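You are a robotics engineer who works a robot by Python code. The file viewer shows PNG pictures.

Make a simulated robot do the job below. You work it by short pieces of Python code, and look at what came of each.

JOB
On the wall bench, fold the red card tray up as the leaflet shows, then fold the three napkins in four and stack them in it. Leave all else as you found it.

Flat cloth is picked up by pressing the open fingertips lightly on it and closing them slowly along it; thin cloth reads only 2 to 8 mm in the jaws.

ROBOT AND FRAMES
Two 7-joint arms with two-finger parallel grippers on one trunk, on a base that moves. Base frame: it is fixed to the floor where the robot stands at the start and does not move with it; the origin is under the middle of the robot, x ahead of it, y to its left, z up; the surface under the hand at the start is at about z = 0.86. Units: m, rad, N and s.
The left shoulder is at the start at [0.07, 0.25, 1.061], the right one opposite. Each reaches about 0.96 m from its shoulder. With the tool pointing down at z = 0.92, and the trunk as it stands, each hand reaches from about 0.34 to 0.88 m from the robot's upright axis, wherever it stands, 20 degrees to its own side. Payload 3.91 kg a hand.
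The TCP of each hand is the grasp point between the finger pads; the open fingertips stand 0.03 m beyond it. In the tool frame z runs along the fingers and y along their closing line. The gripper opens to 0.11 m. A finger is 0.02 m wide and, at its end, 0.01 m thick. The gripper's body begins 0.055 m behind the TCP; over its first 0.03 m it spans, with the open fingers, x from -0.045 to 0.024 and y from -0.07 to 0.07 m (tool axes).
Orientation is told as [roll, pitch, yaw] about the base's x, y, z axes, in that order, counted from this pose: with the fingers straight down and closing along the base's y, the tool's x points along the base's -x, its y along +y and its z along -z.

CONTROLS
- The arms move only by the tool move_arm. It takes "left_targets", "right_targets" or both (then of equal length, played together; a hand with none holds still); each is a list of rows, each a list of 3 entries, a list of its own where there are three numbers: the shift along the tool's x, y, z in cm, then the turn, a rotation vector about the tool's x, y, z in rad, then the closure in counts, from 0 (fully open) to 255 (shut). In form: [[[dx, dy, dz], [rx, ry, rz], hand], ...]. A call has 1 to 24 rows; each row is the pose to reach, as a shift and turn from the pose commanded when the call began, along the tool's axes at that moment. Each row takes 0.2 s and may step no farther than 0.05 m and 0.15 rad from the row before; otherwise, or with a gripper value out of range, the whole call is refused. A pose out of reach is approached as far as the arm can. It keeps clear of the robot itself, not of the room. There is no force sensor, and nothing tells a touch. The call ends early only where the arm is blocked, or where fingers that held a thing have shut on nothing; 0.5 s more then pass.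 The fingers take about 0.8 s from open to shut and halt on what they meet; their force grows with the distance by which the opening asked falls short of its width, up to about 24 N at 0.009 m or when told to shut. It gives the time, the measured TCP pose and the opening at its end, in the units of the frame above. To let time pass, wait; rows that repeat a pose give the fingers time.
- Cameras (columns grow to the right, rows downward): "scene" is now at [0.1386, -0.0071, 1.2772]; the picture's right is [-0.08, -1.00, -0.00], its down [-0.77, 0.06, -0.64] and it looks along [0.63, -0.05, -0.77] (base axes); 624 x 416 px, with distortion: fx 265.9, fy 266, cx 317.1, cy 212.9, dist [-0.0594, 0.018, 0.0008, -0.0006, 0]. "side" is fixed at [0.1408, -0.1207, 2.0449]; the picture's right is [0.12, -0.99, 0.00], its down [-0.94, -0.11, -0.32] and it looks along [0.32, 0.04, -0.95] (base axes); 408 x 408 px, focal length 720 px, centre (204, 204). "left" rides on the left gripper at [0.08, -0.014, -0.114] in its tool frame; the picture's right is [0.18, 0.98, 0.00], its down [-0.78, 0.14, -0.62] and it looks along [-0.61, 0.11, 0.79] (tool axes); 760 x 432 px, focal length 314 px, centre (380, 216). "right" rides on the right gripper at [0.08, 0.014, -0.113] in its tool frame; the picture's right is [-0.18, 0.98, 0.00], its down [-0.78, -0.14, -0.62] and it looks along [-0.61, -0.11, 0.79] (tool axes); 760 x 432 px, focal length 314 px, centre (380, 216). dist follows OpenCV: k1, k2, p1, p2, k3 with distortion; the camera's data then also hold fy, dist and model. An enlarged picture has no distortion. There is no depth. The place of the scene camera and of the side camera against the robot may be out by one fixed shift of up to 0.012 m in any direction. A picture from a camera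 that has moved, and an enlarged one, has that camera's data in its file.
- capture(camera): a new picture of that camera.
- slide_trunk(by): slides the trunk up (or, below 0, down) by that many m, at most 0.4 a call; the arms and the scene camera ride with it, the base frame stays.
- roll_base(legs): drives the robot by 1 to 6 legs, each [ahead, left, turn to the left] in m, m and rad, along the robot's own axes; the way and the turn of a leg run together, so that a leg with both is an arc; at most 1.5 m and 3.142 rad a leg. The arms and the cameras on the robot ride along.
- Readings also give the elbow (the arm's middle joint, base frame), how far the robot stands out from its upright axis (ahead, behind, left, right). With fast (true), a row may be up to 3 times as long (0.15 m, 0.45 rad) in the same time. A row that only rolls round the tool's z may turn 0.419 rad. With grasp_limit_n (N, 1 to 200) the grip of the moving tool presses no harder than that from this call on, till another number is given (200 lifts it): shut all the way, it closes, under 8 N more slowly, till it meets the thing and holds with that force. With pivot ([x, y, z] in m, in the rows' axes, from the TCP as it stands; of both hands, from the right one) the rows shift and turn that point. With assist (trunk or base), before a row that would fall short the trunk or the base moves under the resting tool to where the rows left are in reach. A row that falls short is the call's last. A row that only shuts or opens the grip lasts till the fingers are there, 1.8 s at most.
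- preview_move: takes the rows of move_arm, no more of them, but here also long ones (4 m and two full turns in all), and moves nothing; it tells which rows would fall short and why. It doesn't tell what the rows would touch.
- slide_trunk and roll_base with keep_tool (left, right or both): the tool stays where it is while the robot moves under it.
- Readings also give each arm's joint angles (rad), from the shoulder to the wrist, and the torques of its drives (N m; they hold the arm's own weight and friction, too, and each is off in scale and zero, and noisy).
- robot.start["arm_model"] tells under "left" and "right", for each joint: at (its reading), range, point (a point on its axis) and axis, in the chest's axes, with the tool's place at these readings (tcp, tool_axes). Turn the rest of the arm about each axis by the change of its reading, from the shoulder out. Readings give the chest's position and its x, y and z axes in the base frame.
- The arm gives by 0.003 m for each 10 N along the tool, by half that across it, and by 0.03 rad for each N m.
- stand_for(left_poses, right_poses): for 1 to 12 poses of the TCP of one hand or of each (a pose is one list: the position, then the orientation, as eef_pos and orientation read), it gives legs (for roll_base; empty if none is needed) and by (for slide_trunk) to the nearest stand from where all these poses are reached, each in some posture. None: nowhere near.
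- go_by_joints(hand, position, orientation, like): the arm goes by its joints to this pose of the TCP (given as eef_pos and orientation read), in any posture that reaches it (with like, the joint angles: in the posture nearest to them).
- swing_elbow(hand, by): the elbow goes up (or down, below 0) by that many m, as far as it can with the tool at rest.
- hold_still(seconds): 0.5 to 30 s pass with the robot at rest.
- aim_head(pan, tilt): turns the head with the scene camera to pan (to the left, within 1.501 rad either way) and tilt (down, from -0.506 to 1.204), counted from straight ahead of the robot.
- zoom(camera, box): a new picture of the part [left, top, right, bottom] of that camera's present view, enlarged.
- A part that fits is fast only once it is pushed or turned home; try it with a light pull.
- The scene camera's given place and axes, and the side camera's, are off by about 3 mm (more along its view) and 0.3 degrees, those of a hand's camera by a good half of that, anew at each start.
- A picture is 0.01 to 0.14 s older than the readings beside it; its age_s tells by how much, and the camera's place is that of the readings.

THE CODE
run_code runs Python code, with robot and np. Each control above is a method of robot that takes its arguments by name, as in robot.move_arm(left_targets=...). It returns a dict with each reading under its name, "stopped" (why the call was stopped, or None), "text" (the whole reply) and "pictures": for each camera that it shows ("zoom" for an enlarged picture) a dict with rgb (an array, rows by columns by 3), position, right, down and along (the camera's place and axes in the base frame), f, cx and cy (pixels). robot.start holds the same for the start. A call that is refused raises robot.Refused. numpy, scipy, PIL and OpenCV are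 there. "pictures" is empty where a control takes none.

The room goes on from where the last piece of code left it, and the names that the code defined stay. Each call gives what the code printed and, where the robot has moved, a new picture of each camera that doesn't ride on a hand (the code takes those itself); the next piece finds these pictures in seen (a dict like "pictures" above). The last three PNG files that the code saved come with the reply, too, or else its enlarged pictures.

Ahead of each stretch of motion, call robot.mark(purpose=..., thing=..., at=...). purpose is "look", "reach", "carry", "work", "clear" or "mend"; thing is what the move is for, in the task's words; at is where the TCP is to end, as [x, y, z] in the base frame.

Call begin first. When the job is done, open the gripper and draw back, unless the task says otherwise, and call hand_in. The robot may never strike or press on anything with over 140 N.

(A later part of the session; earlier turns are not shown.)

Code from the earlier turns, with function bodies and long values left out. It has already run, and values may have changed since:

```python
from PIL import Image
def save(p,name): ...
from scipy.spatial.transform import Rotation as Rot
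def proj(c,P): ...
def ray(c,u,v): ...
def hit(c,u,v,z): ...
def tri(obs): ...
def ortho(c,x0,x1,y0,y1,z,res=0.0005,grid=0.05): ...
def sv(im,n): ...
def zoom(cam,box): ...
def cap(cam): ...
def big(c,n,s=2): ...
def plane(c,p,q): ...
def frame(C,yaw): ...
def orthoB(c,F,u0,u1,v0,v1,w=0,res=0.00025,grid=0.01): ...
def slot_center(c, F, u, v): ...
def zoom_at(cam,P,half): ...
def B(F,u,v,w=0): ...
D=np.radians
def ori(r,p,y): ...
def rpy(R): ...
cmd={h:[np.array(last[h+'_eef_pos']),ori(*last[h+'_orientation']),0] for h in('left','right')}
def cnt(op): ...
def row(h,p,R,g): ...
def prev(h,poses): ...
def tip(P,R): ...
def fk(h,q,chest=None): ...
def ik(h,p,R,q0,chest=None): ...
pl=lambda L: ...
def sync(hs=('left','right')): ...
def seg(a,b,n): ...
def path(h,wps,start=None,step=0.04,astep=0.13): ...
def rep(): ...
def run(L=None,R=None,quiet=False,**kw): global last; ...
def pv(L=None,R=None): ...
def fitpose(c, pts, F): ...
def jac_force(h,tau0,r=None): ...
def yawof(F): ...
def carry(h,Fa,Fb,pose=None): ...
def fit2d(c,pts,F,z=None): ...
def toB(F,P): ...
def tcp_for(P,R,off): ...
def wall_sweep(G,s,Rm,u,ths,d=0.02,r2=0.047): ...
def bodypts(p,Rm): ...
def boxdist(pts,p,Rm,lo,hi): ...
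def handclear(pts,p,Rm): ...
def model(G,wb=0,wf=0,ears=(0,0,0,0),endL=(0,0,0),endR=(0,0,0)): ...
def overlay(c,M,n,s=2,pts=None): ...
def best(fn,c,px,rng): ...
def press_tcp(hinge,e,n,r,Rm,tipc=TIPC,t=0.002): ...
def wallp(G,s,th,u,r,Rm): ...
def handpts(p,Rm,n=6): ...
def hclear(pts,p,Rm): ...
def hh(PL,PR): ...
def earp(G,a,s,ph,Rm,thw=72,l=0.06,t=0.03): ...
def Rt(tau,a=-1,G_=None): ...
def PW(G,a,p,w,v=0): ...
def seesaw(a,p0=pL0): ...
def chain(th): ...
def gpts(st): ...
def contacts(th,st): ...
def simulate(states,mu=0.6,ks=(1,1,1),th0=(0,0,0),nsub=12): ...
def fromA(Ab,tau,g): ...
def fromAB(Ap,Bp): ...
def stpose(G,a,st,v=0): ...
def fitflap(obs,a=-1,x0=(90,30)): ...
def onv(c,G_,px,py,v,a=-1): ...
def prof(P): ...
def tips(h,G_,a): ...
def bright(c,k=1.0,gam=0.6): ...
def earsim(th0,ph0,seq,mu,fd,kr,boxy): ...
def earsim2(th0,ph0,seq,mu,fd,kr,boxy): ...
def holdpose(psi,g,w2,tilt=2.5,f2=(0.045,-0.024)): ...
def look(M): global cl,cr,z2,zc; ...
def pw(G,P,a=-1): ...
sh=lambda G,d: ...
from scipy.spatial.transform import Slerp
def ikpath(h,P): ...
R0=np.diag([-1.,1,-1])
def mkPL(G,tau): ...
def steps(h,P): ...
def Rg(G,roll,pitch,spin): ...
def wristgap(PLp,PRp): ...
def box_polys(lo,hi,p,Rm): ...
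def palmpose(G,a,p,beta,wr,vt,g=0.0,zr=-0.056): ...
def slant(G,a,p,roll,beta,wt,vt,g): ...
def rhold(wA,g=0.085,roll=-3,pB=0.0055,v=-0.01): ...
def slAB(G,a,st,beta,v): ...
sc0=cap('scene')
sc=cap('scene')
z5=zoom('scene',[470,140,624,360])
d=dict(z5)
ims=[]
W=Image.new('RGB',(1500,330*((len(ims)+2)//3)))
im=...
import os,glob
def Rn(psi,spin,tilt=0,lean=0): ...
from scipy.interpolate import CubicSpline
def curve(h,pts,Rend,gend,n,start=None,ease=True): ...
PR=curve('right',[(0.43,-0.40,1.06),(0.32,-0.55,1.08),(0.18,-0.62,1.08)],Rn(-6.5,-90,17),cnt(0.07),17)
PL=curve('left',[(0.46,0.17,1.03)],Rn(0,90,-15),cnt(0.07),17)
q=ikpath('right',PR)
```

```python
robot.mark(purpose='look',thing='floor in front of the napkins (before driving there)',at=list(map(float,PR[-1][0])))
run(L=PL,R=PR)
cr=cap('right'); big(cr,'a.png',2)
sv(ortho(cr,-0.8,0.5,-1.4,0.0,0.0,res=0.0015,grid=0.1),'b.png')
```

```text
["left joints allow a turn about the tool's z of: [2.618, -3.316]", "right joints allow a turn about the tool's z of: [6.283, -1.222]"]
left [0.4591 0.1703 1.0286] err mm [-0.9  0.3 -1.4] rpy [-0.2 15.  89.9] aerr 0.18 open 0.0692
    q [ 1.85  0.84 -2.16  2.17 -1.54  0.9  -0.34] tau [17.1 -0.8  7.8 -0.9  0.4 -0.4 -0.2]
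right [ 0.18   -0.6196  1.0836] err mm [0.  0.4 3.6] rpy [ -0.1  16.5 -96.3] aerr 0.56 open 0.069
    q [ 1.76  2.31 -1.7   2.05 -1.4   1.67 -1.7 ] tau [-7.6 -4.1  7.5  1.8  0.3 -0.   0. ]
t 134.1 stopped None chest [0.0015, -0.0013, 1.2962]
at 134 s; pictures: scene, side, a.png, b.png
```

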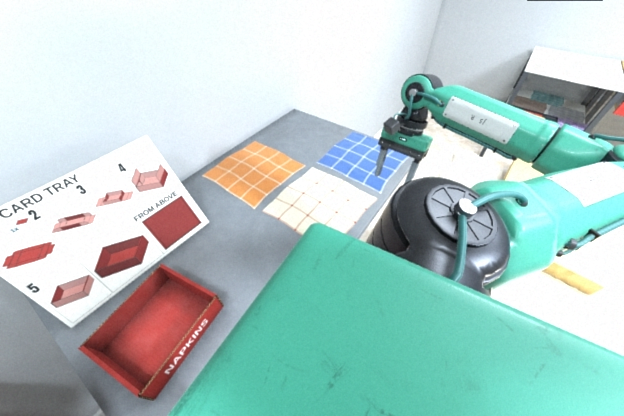

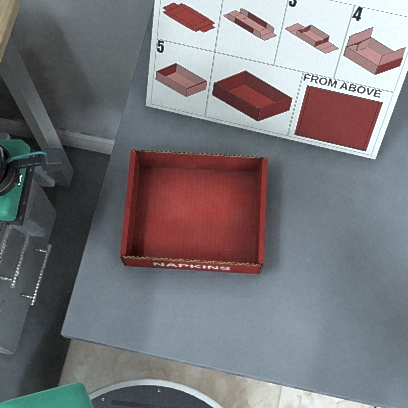

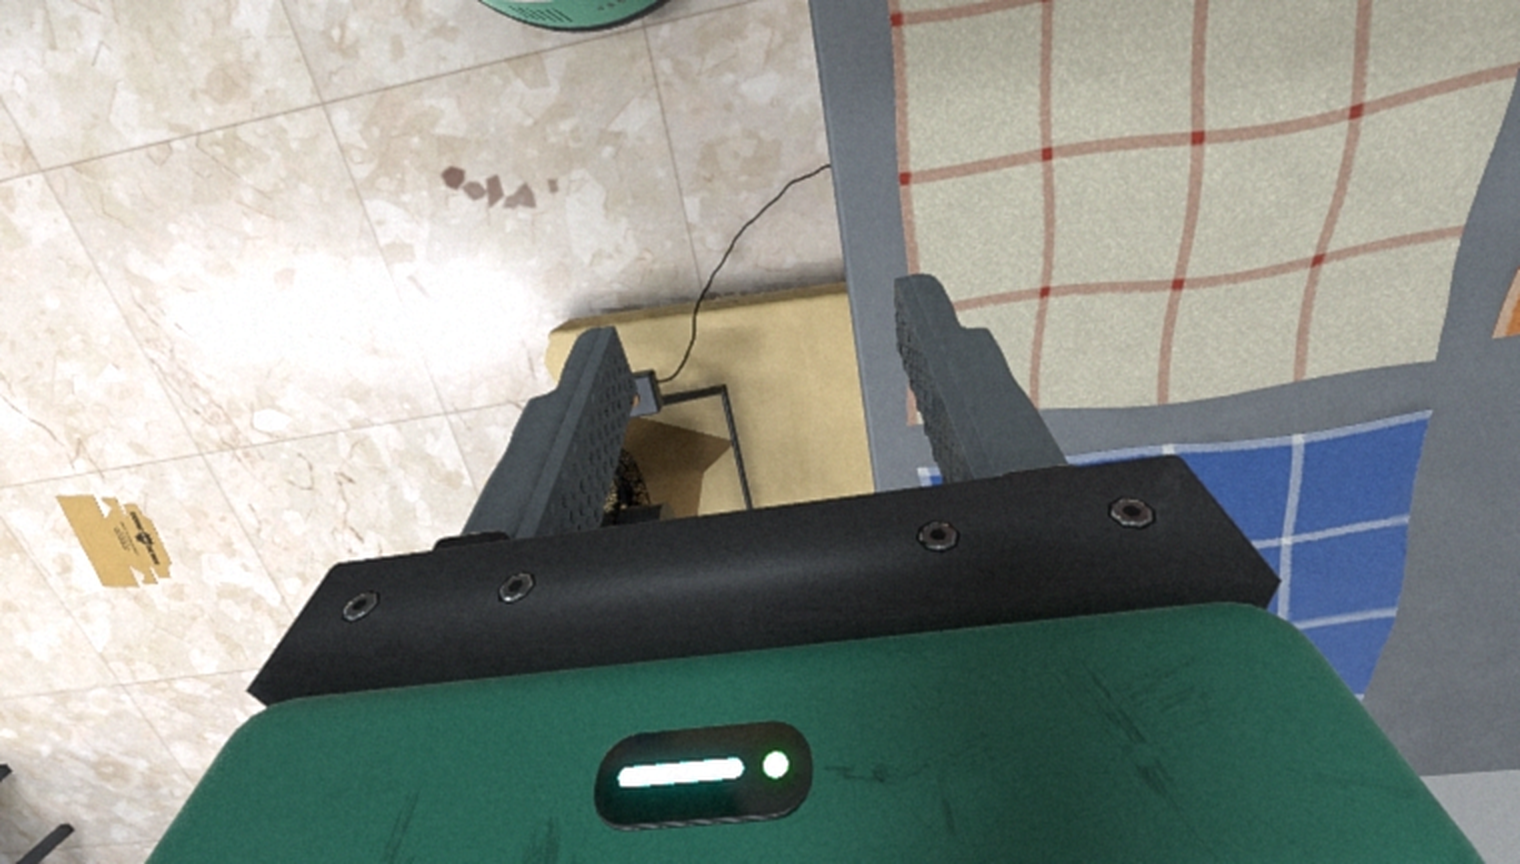

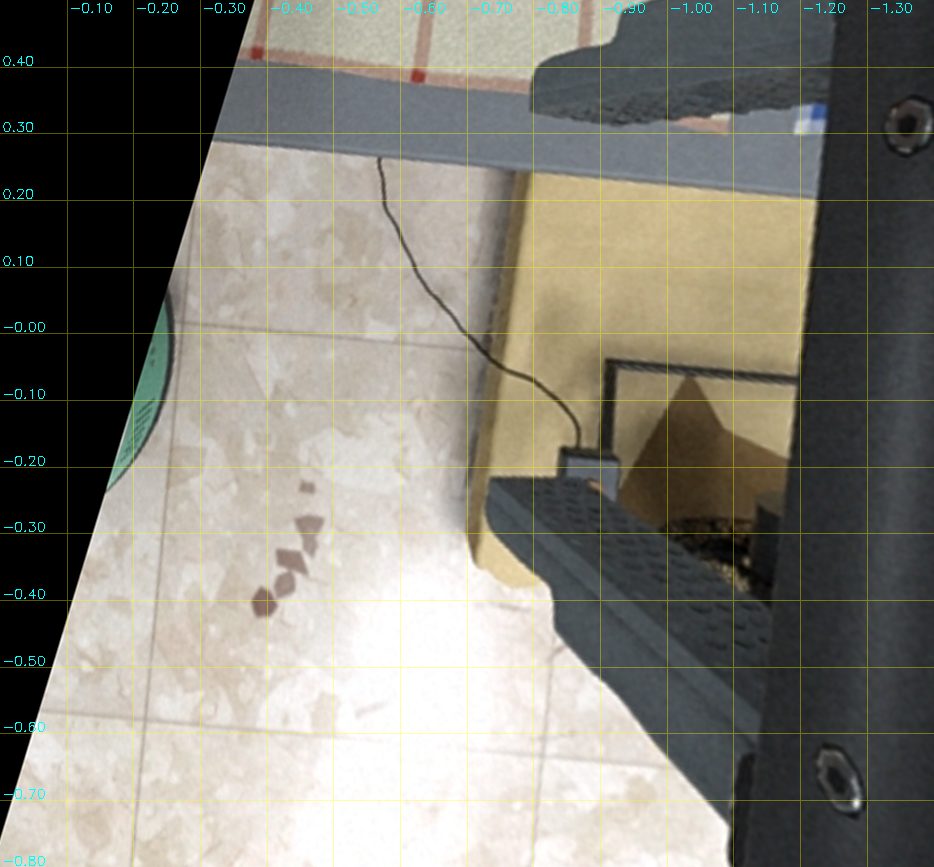

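```python
zn=zoom('scene',[195,105,415,245]); 
sv(ortho(zn,0.15,0.92,-1.17,-0.40,0.861,res=0.0007),'a.png')
zf=zoom('right',[240,110,450,270]); big(zf,'b.png',2)
def chest_at(bx,by,hd,z):
    A=Rot.from_euler('z',D(hd)).as_matrix(); return (np.array([bx,by,z])+A@np.array([0.003,0,0]),A)
def test(h,T_,Rm,ch):
    q0=np.array([1.6,0.6,-2.1,1.6,-1.5,1.0,-0.3 if h=='left' else -0.3])
    q,e,a=ik(h,tip(T_,Rm),Rm,q0,ch); return (round(float(e),3),round(float(a),2)),q.round(2)
NP=dict(white=((0.405,-0.488),(0.375,-0.747)),blue=((0.376,-0.80),(0.345,-1.06)),orange=((0.712,-0.515),(0.685,-0.775)))
for hd in(-8,-18,-28):
  for z_ in (1.296,):
    ch=chest_at(-0.01,-0.33,hd,z_); print('heading',hd,z_)
    for k,(a_,b_) in NP.items():
        print('  ',k,test('left',[*a_,0.863],Rn(-6.5,90,-15),ch),test('right',[*b_,0.863],Rn(-6.5,-90,15),ch))
    print('   tray',test('left',[0.515,-0.065,0.87],Rn(2,0),ch),test('right',[0.515,-0.065,0.87],Rn(2,0),ch))
```

```text
heading -8 1.296
   white ((0.0, 0.0), array([ 1.41,  0.16, -2.  ,  1.78, -1.9 ,  0.91,  0.2 ])) ((0.0, 0.0), array([ 1.57,  1.24, -2.21,  1.96, -1.59,  0.82, -0.96]))
   blue ((0.049, 0.2), array([ 1.  , -0.35, -1.57,  1.1 , -2.12,  1.05, -0.07])) ((0.0, 0.0), array([ 1.42,  1.39, -2.04,  1.22, -1.07,  1.08, -1.98]))
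   orange ((0.0, 0.0), array([ 1.31, -0.15, -1.83,  0.48, -1.26,  1.09, -0.98])) ((0.0, 0.0), array([ 1.33,  0.55, -1.79,  0.73, -1.17,  1.17, -1.52]))
   tray ((0.0, 0.0), array([ 1.74,  0.95, -2.39,  1.94, -1.74,  0.9 , -1.96])) ((0.037, 0.17), array([ 1.09, -0.35, -1.57,  1.05, -2.05,  1.33, -1.89]))
heading -18 1.296
   white ((0.0, 0.0), array([ 1.39,  0.36, -1.99,  1.91, -2.  ,  0.94,  0.33])) ((0.0, 0.0), array([ 1.53,  0.98, -2.14,  1.85, -1.52,  0.84, -0.99]))
   blue ((0.008, 0.03), array([ 1.09, -0.35, -1.58,  0.96, -2.03,  1.16, -0.03])) ((0.0, 0.0), array([ 1.36,  1.13, -1.91,  1.11, -1.12,  1.15, -1.95]))
   orange ((0.0, 0.0), array([ 1.37,  0.19, -1.88,  0.88, -1.31,  0.99, -0.76])) ((0.001, 0.01), array([ 1.29,  0.09, -1.74,  0.15, -1.15,  1.31, -1.79]))
   tray ((0.0, 0.0), array([ 1.75,  1.26, -2.41,  2.04, -1.86,  0.96, -1.94])) ((0.076, 0.34), array([ 1.  , -0.35, -1.57,  1.19, -2.15,  1.22, -1.94]))
heading -28 1.296
   white ((0.0, 0.0), array([ 1.35,  0.57, -1.98,  2.04, -2.11,  0.97,  0.45])) ((0.0, 0.0), array([ 1.49,  0.73, -2.06,  1.71, -1.46,  0.9 , -1.06]))
   blue ((0.0, 0.0), array([ 1.41, -0.22, -2.  ,  1.11, -1.59,  0.89,  0.19])) ((0.0, 0.0), array([ 1.34,  0.85, -1.84,  0.94, -1.16,  1.22, -1.97]))
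   orange ((0.0, 0.0), array([ 1.42,  0.48, -1.94,  1.13, -1.34,  0.9 , -0.62])) ((0.024, 0.11), array([ 1.29, -0.11, -1.76,  0.11, -1.18,  1.22, -1.79]))
   tray ((0.0, 0.0), array([ 1.5 ,  1.6 , -2.15,  2.13, -1.95,  1.04, -1.99])) ((0.115, 0.49), array([ 0.87, -0.35, -1.57,  1.3 , -2.29,  1.14, -2.03]))
at 134 s; pictures: a.png, b.png
```

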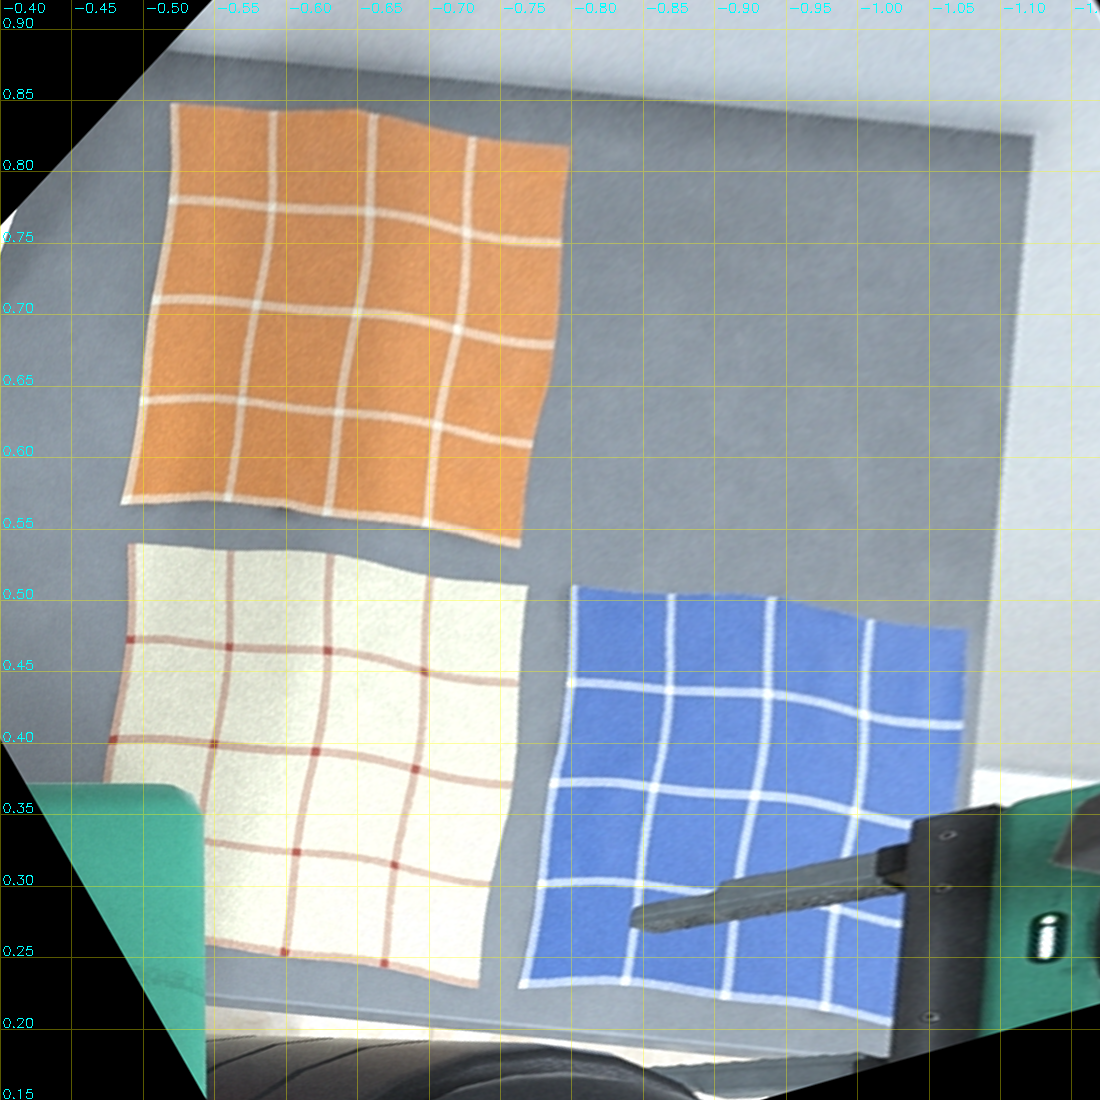

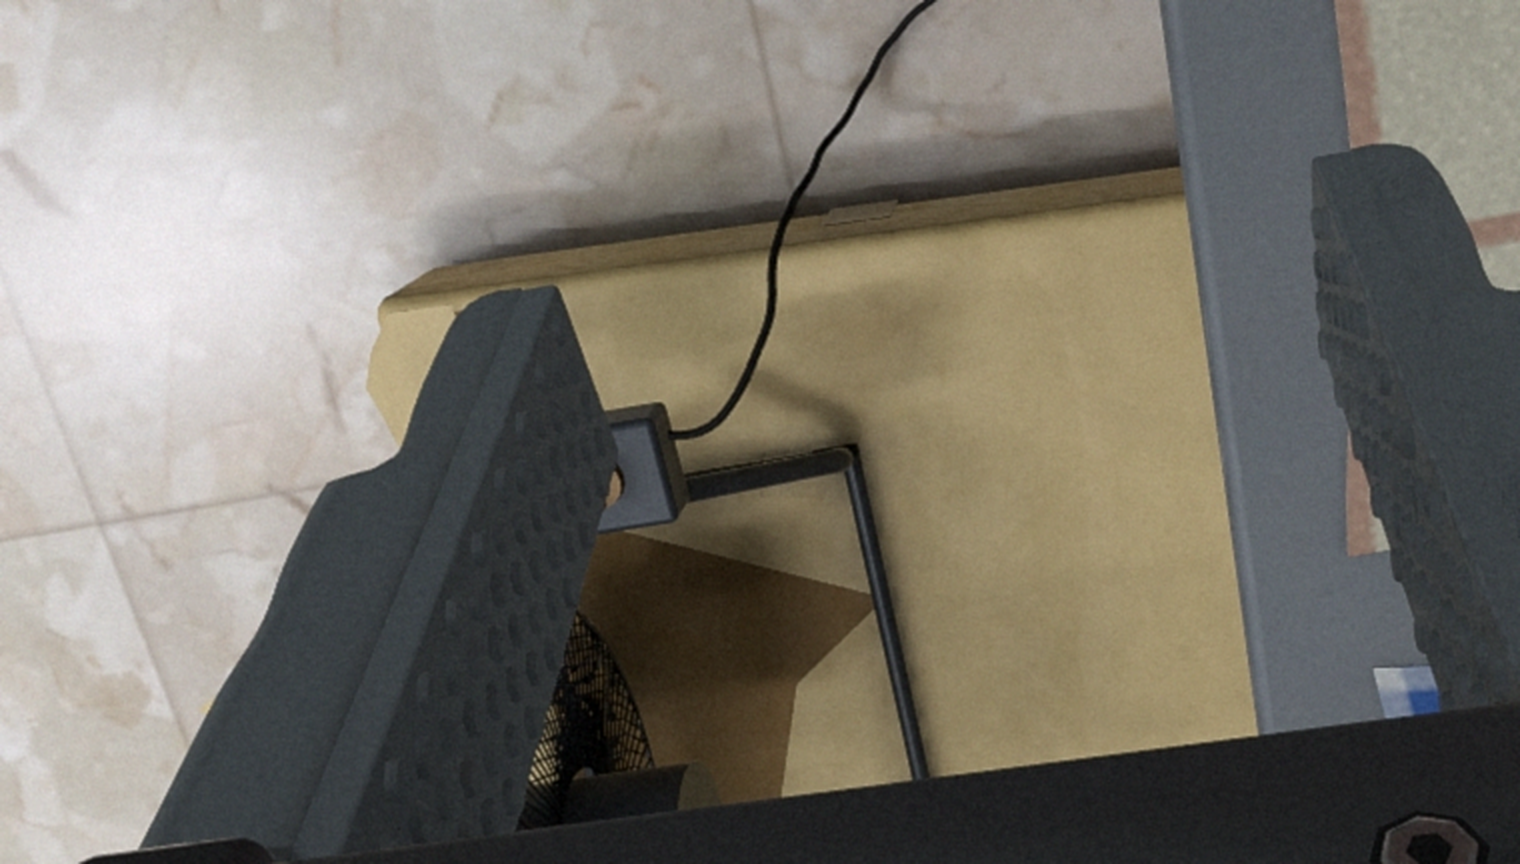

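```python
sync(('right',)) if False else None
Rr_=Rn(-6.5,-90,15)
PR=curve('right',[(0.29,-0.69,1.05),tip([0.372,-0.745,0.96],Rr_)],Rr_,cnt(0.07),8)
print(steps('right',PR))
robot.mark(purpose='reach',thing='white napkin',at=list(map(float,PR[-1][0])))
run(R=PR)
last=robot.roll_base(legs=[[0.015,-0.33,float(D(-12))]],keep_tool='right')
print(last['text'])
```

```text
(np.float64(0.038), 0.004)
["right joints allow a turn about the tool's z of: [4.887, -1.047]"]
left [0.4596 0.1703 1.0282] err mm [-0.4  0.3 -1.8] rpy [-0.2 15.  89.8] aerr 0.24 open 0.0692
    q [ 1.86  0.85 -2.16  2.17 -1.54  0.9  -0.34] tau [18.   0.   7.7  0.2  0.2 -0.4 -0.1]
right [ 0.3715 -0.7535  0.9921] err mm [ 0.4 -0.8  3.1] rpy [ -0.3  14.8 -96.2] aerr 0.51 open 0.069
    q [ 1.76  1.69 -2.05  1.31 -1.26  1.37 -1.91] tau [ 7.8 -4.5  7.6  0.1  0.3  0.   0. ]
t 136.2 stopped None chest [0.004, -0.0021, 1.2957]
time_s: 143.4
left_eef_pos: [0.4662, -0.2534, 1.028]
left_orientation: [-0.004, 0.262, 1.357]
left_opening: 0.0692
left_joint angles: [1.862, 0.845, -2.169, 2.173, -1.536, 0.901, -0.339]
left_joint torques: [17.43, 0.8, 7.84, -1.22, 0.35, -0.43, -0.16]
left_elbow: [0.425, 0.1309, 1.3649]
right_eef_pos: [0.373, -0.7483, 0.993]
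right_orientation: [-0.005, 0.253, -1.686]
right_opening: 0.069
right_joint angles: [1.726, 1.222, -2.089, 2.037, -1.478, 1.058, -0.934]
right_joint torques: [18.61, -2.56, 7.06, 1.27, 0.26, -0.15, 0.02]
right_elbow: [0.0709, -0.9779, 1.3101]
trunk travel left (down, up): [-0.731, 0.209]
robot x, y, heading: [-0.0219, -0.3274, -0.205]
stands out: [0.54, 0.29, 0.62, 0.7]
chest position: [-0.0143, -0.3268, 1.2957]
chest axes: [[0.9782, -0.2076, -0.0032], [0.2076, 0.9782, 0.0003], [0.0031, -0.0009, 1.0]]
head pan, tilt: [-1.052, 0.852]
at 143 s; pictures: scene, side
```

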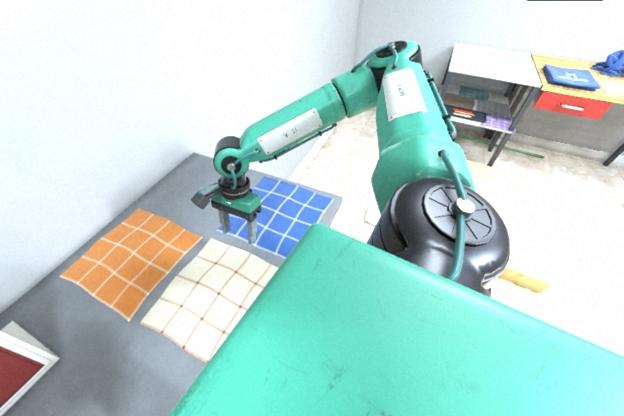

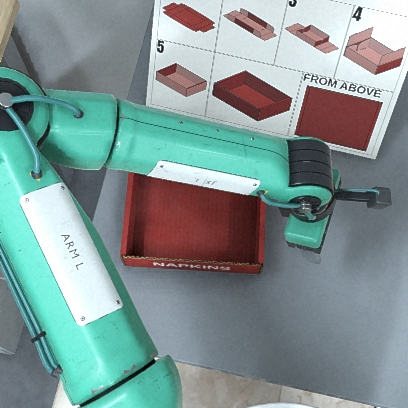

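```python
robot.mark(purpose='look',thing='napkins',at=list(map(float,last['right_eef_pos'])))
last=robot.aim_head(pan=-0.33,tilt=0.92)
sync()
sc=cap('scene'); zn=zoom('scene',[170,90,560,350]); 
sv(ortho(zn,0.15,0.92,-1.17,-0.40,0.861,res=0.0007),'a.png')
cr=cap('right'); sv(ortho(cr,0.2,0.6,-0.95,-0.6,0.864,res=0.0005),'b.png')
```

```text
at 145 s; pictures: scene, side, a.png, b.png
```

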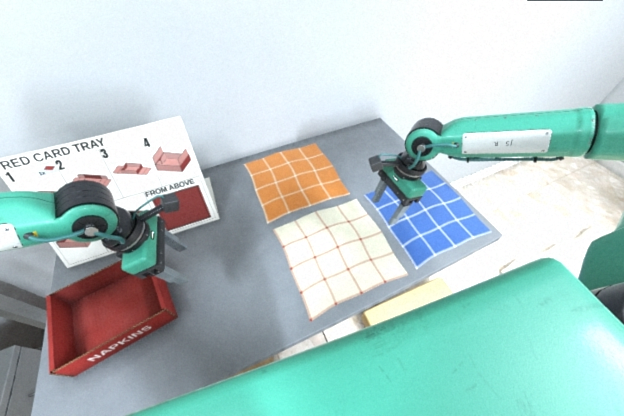

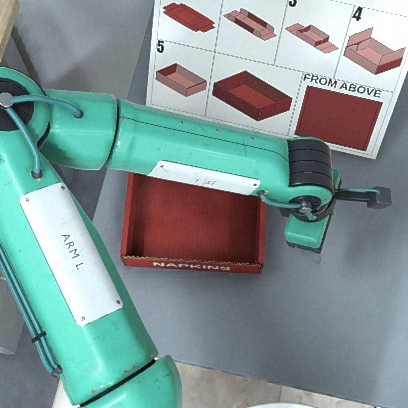

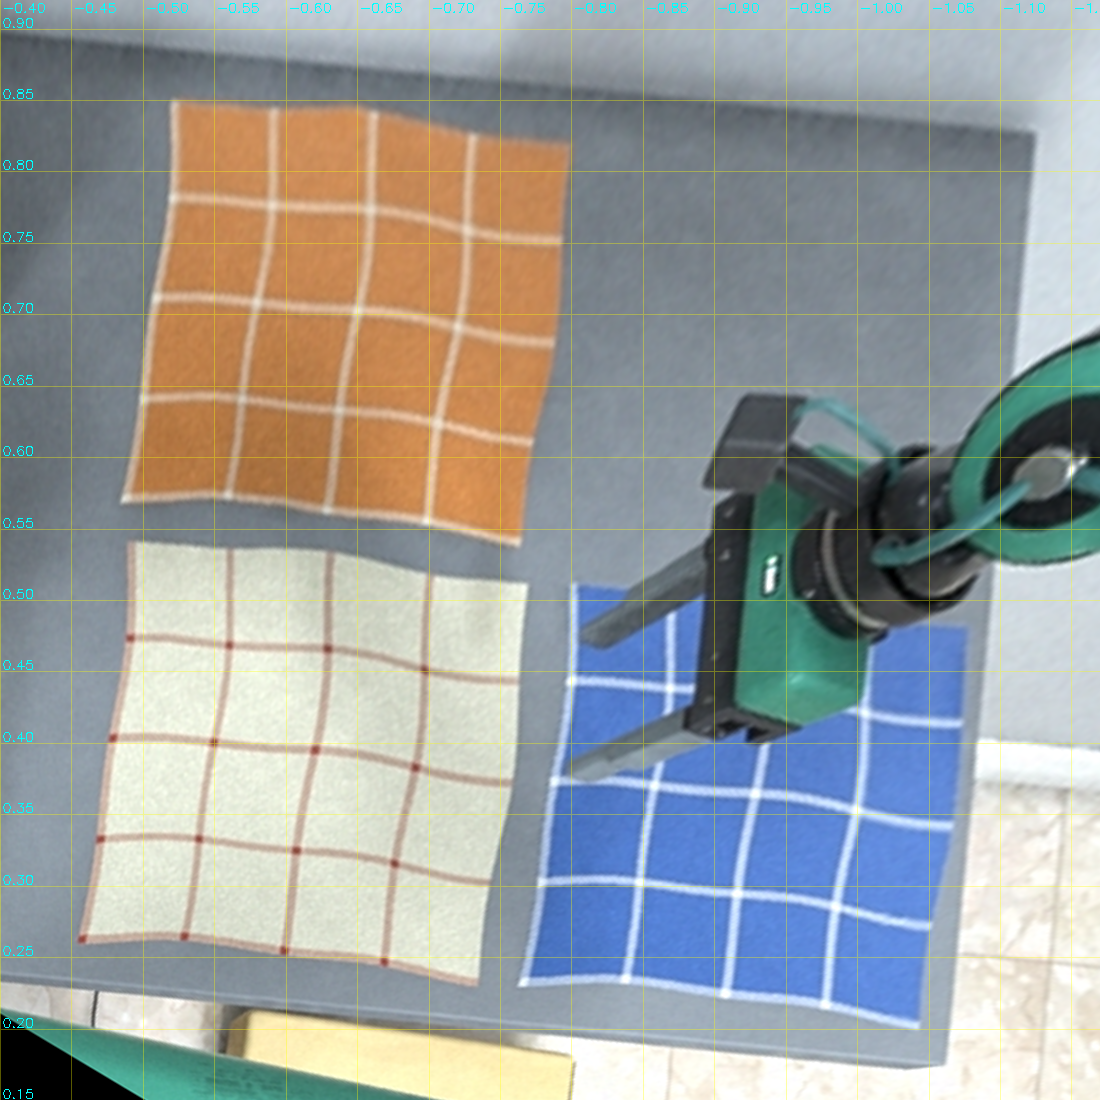

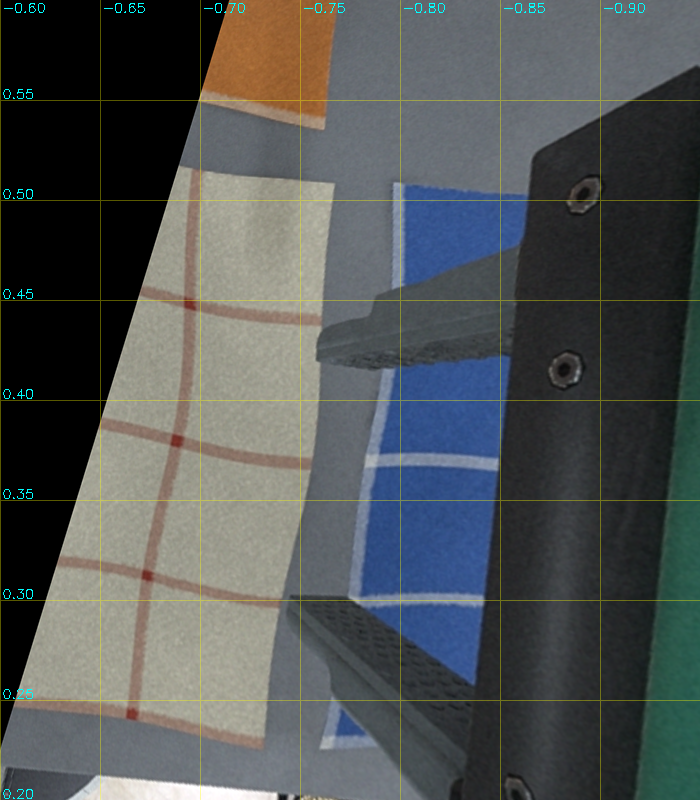

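```python
PSI=-6.5
RLp=Rn(PSI,90,-15); RRp=Rn(PSI,-90,15)
TL=np.array([0.397,-0.496,0.905]); TR=np.array([0.370,-0.735,0.905])
cmd['left'][2]=cmd['right'][2]=cnt(0.07)
PL=curve('left',[(0.425,-0.40,1.0),tip(TL,RLp)],RLp,cnt(0.07),8)
PR=curve('right',[tip(TR,RRp)],RRp,cnt(0.07),8)
print(steps('left',PL),hh(PL,PR))
robot.mark(purpose='reach',thing='white napkin',at=list(map(float,PL[-1][0])))
run(L=PL,R=PR)
cl=cap('left'); cr=cap('right')
a_=ortho(cl,0.24,0.56,-0.62,-0.42,0.864,res=0.0004); b_=ortho(cr,0.24,0.56,-0.82,-0.62,0.864,res=0.0004)
sv(np.hstack([a_,b_]),'a.png')
```

```text
(np.float64(0.04), 0.012) [0.307 0.277 0.242 0.203 0.166 0.134 0.109 0.088]
["left joints allow a turn about the tool's z of: [3.316, -3.665]", "right joints allow a turn about the tool's z of: [3.84, -2.094]"]
left [ 0.3976 -0.4884  0.9339] err mm [-0.3 -0.1 -0.1] rpy [ 0.2 15.  83.3] aerr 0.34 open 0.0692
    q [ 1.6   0.17 -2.08  1.88 -1.8   0.83  0.31] tau [22.3  2.3  8.2  0.3  0.1 -0.6 -0.2]
right [ 0.3691 -0.7431  0.9346] err mm [-0.  -0.4  0.6] rpy [ -0.2  15.  -96.6] aerr 0.23 open 0.069
    q [ 1.61  1.18 -2.12  2.   -1.55  0.93 -0.92] tau [20.1  0.1  6.8  2.   0.3 -0.1  0. ]
t 147.0 stopped None chest [-0.0143, -0.328, 1.2951]
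at 147 s; pictures: scene, side, a.png
```

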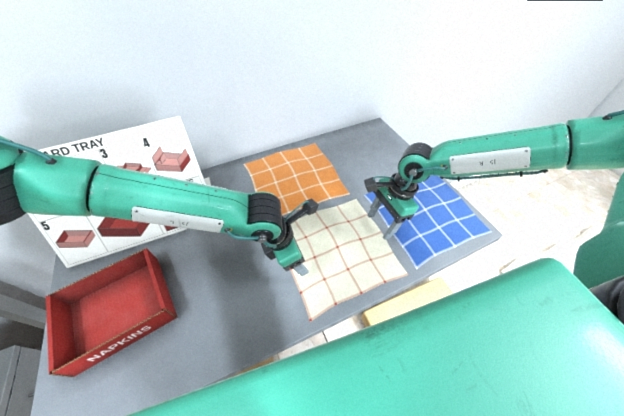

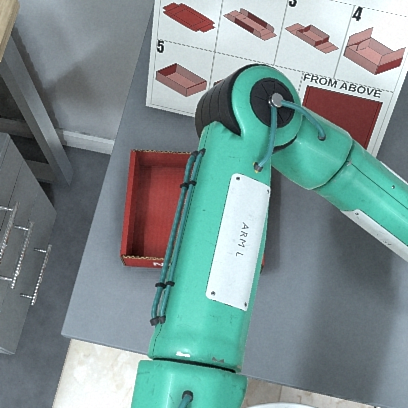

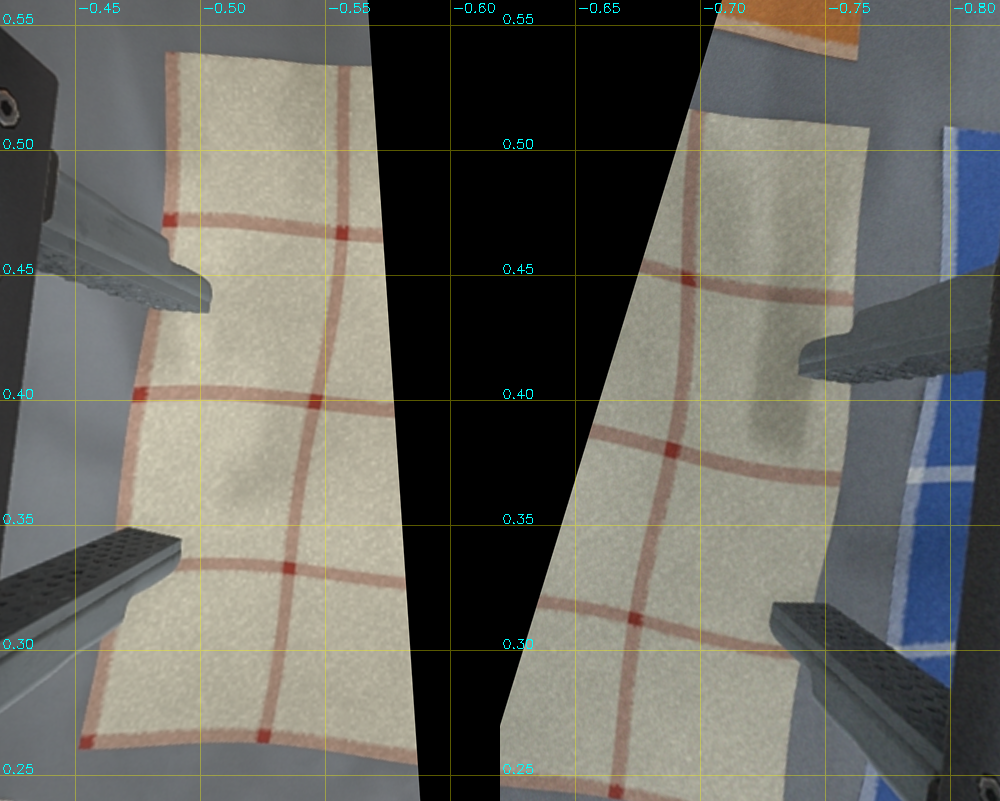

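```python
def errs(): return {h:((np.array(last[h+'_eef_pos'])-cmd[h][0])*1000).round(1).tolist() for h in('left','right')}
def tipz(h):
    p=np.array(last[h+'_eef_pos']); Rm=ori(*last[h+'_orientation']); g=last[h+'_opening']
    return [round(float(min((p+Rm@np.array([sx*0.01,sy*(g/2+t),0.03]))[2] for sx in(1,-1) for t in(0,0.008))),4) for sy in(1,-1)]
TL=np.array([0.3995,-0.497,0.871]); TR=np.array([0.368,-0.731,0.871])
run(L=path('left',[(tip(TL,RLp),RLp,None)],step=0.018),R=path('right',[(tip(TR,RRp),RRp,None)],step=0.018),quiet=True)
print(errs(),tipz('left'),tipz('right'),last['left_joint torques'],last['right_joint torques'])
TL[2]=TR[2]=0.864
run(L=path('left',[(tip(TL,RLp),RLp,None)]),R=path('right',[(tip(TR,RRp),RRp,None)]),quiet=True)
print(errs(),tipz('left'),tipz('right'),last['left_joint torques'],last['right_joint torques'])
z1=zoom('left',[230,60,530,260]); z2=zoom('right',[230,60,530,260]); sv(np.vstack([z1['rgb'],z2['rgb']]),'a.png')
zc=zoom('scene',[260,190,420,320]); big(zc,'b.png',2)
```

```text
{'left': [0.3, -0.6, -0.5], 'right': [-0.7, -0.8, -0.4]} [0.8681, 0.8678] [0.8679, 0.8682] [21.64, 1.96, 8.05, 0.44, 0.19, -0.41, -0.12] [20.86, 1.16, 6.48, 3.02, 0.2, -0.11, 0.03]
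{'left': [-0.5, -0.5, 1.0], 'right': [0.1, -0.6, 3.3]} [0.8623, 0.8625] [0.8647, 0.8647] [19.51, 1.44, 6.06, 0.3, 0.15, -0.42, -0.02] [16.19, 0.1, 4.95, 1.58, 0.08, -0.12, 0.01]
at 149 s; pictures: scene, side, a.png, b.png
```

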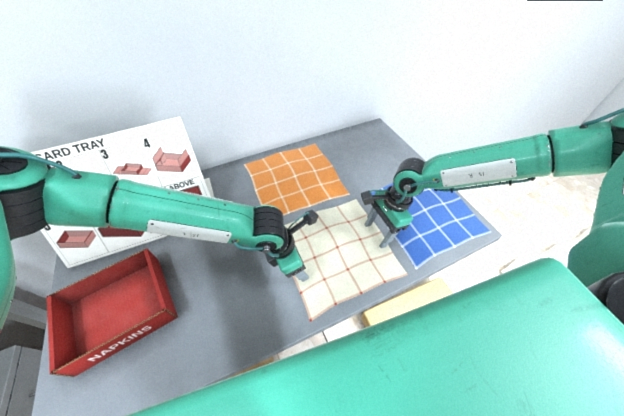

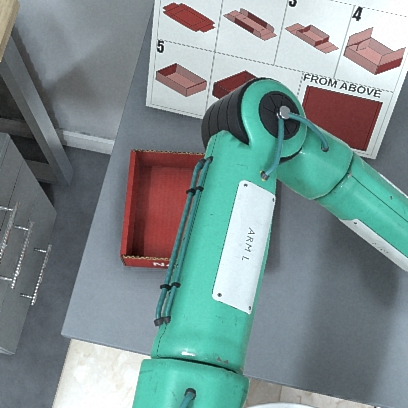

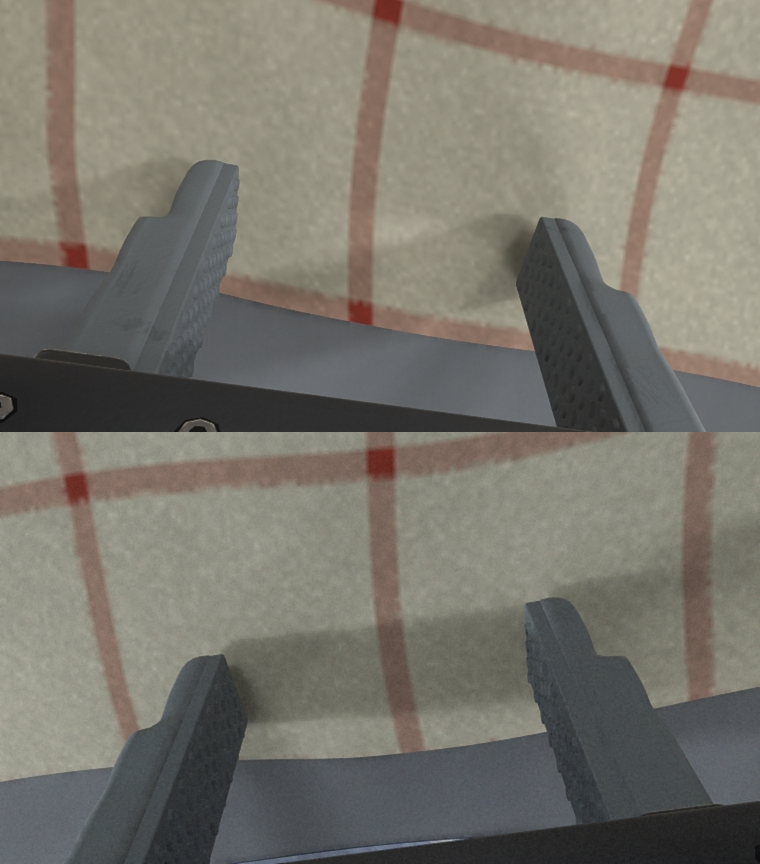

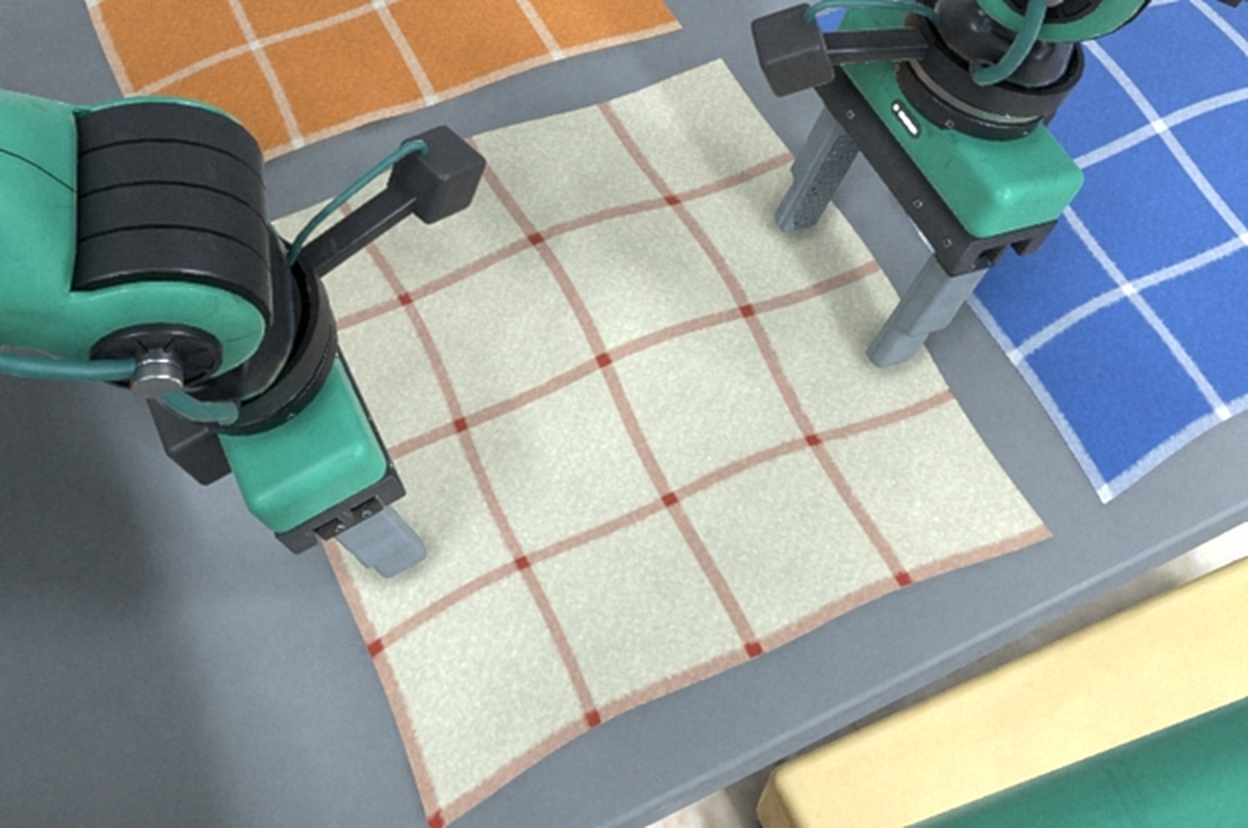

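```python
TL[2]=0.863; TR[2]=0.865
gs=np.linspace(0.07,0,10)[1:]
PL=[(tip(TL,RLp),RLp,cnt(g)) for g in gs]; PR=[(tip(TR,RRp),RRp,cnt(g)) for g in gs]
robot.mark(purpose='work',thing='white napkin (pinch its middle line)',at=list(map(float,PL[-1][0])))
run(L=PL,R=PR)
z1=zoom('left',[230,60,530,260]); z2=zoom('right',[230,60,530,260]); sv(np.vstack([z1['rgb'],z2['rgb']]),'a.png')
zc=zoom('scene',[260,190,420,320]); big(zc,'b.png',2)
```

```text
["left joints allow a turn about the tool's z of: [3.491, -3.665]", "right joints allow a turn about the tool's z of: [3.84, -2.094]"]
left [ 0.4002 -0.4897  0.8939] err mm [-0.2 -0.4  1.9] rpy [-0.2 14.9 83.5] aerr 0.25 open 0.0025
    q [ 1.53  0.15 -2.13  1.82 -1.87  0.79  0.32] tau [19.2  1.4  6.   0.5  0.2 -0.1 -0.2]
right [ 0.367  -0.7395  0.8963] err mm [-0.1 -0.8  2.3] rpy [  0.2  15.  -96.3] aerr 0.22 open 0.0028
    q [ 1.52  1.14 -2.13  1.95 -1.6   0.85 -0.92] tau [17.4  1.3  5.3  2.5  0.1  0.   0. ]
t 152.7 stopped None chest [-0.0148, -0.3275, 1.2967]
at 153 s; pictures: scene, side, a.png, b.png
```

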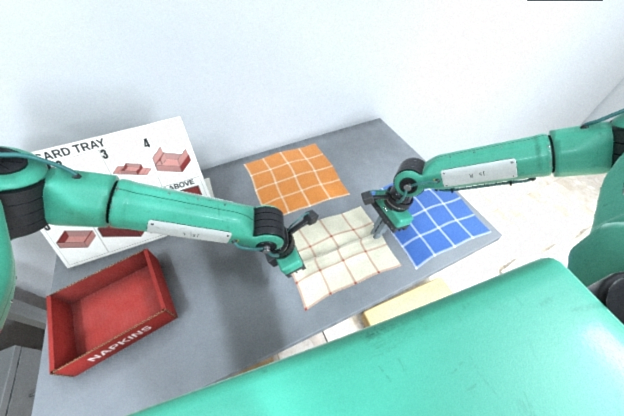

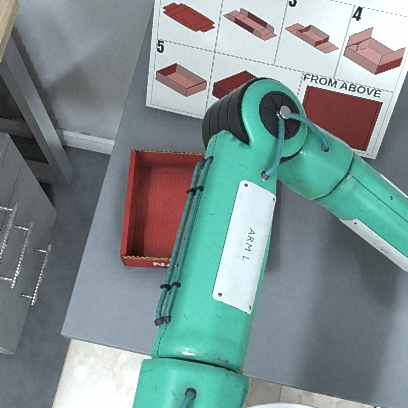

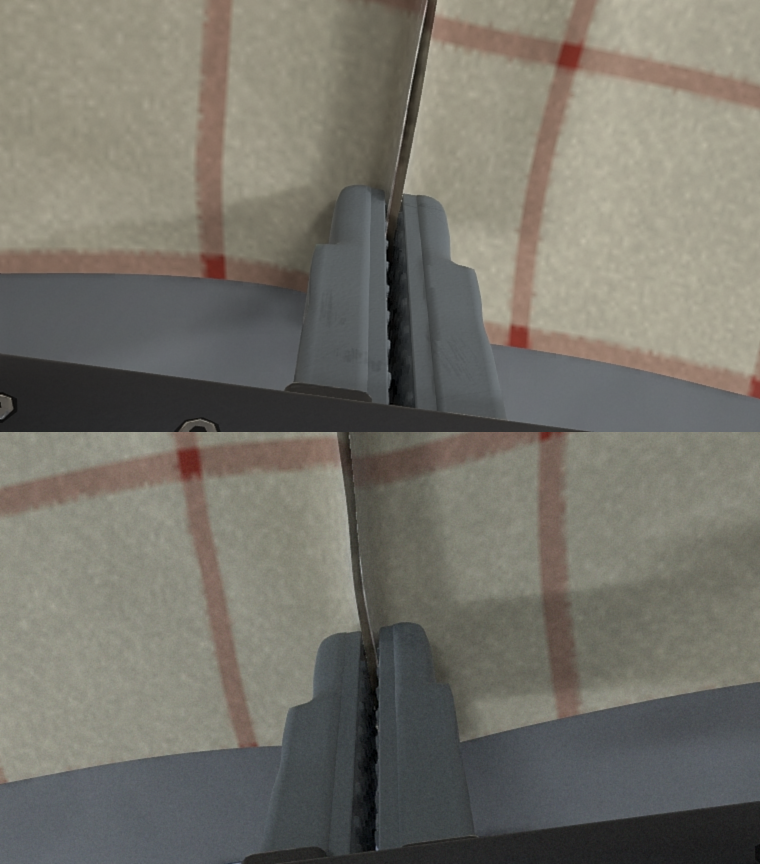

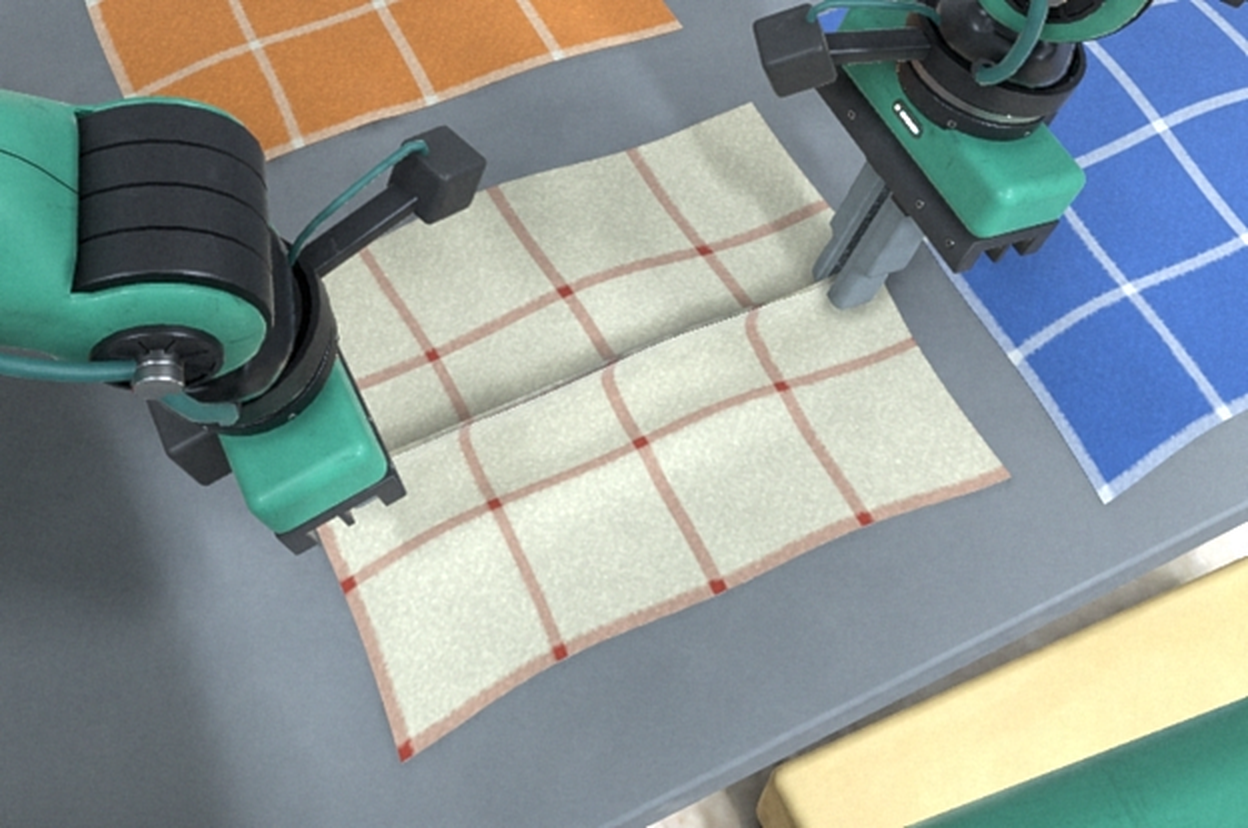

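```python
ef=np.array([np.cos(D(PSI)),np.sin(D(PSI)),0]); el=np.array([-np.sin(D(PSI)),np.cos(D(PSI)),0]); UP=np.array([0,0,1.])
def both(T0L,T0R,states,tilt=15,psi=None):
    """states: (forward, up, lean, opening[,spread])"""
    psi=PSI if psi is None else psi
    f_=np.array([np.cos(D(psi)),np.sin(D(psi)),0]); l_=np.array([-np.sin(D(psi)),np.cos(D(psi)),0])
    L_,R_=[],[]
    for s in states:
        f,u,ln,g=s[:4]; sp=s[4] if len(s)>4 else 0
        A=Rn(psi,90,-tilt,ln); Bm=Rn(psi,-90,tilt,ln)
        L_.append((tip(T0L+f*f_+u*UP+sp*l_,A),A,cnt(g))); R_.append((tip(T0R+f*f_+u*UP-sp*l_,Bm),Bm,cnt(g)))
    return L_,R_
T0L=np.array([0.3995,-0.497,0.865]); T0R=np.array([0.368,-0.731,0.8673])
st=[(0,0.008,0,0),(-0.002,0.025,0,0),(-0.007,0.048,0,0),(-0.015,0.072,0,0),(-0.026,0.095,0,0),(-0.038,0.113,0,0),(-0.05,0.123,0,0)]
PL,PR=both(T0L,T0R,st)
st2=[(-0.03,0.116,3,0),(0.0,0.10,10,0),(0.06,0.05,30,0),(0.10,0.012,48,0)]
a_,b_=both(T0L,T0R,st2); pv(PL+a_,PR+b_)
robot.mark(purpose='work',thing='white napkin (first fold)',at=list(map(float,PL[-1][0])))
run(L=PL,R=PR)
cl=cap('left'); cr=cap('right'); sv(np.vstack([cl['rgb'],cr['rgb']]),'a.png')
zc=zoom('scene',[260,190,440,330]); big(zc,'b.png',2)
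```

```text
left 11 every row is in reach
right 11 every row is in reach
["left joints allow a turn about the tool's z of: [3.491, -2.618]", "right joints allow a turn about the tool's z of: [3.84, -2.094]"]
left [ 0.3507 -0.4843  1.0178] err mm [-0.  -0.7  0.8] rpy [-0.1 14.8 83.5] aerr 0.24 open 0.0025
    q [ 1.73  0.18 -1.99  2.06 -1.74  0.92  0.45] tau [18.6  2.8  7.4 -0.6  0.2 -0.2 -0.1]
right [ 0.317  -0.7339  1.0192] err mm [-0.4 -0.8 -0.1] rpy [  0.   15.1 -96.3] aerr 0.22 open 0.0028
    q [ 1.78  1.36 -2.09  2.22 -1.52  1.12 -0.87] tau [14.6 -3.5  6.6  1.1  0.2 -0.1 -0. ]
t 154.6 stopped None chest [-0.0152, -0.3284, 1.2962]
at 155 s; pictures: scene, side, a.png, b.png
```

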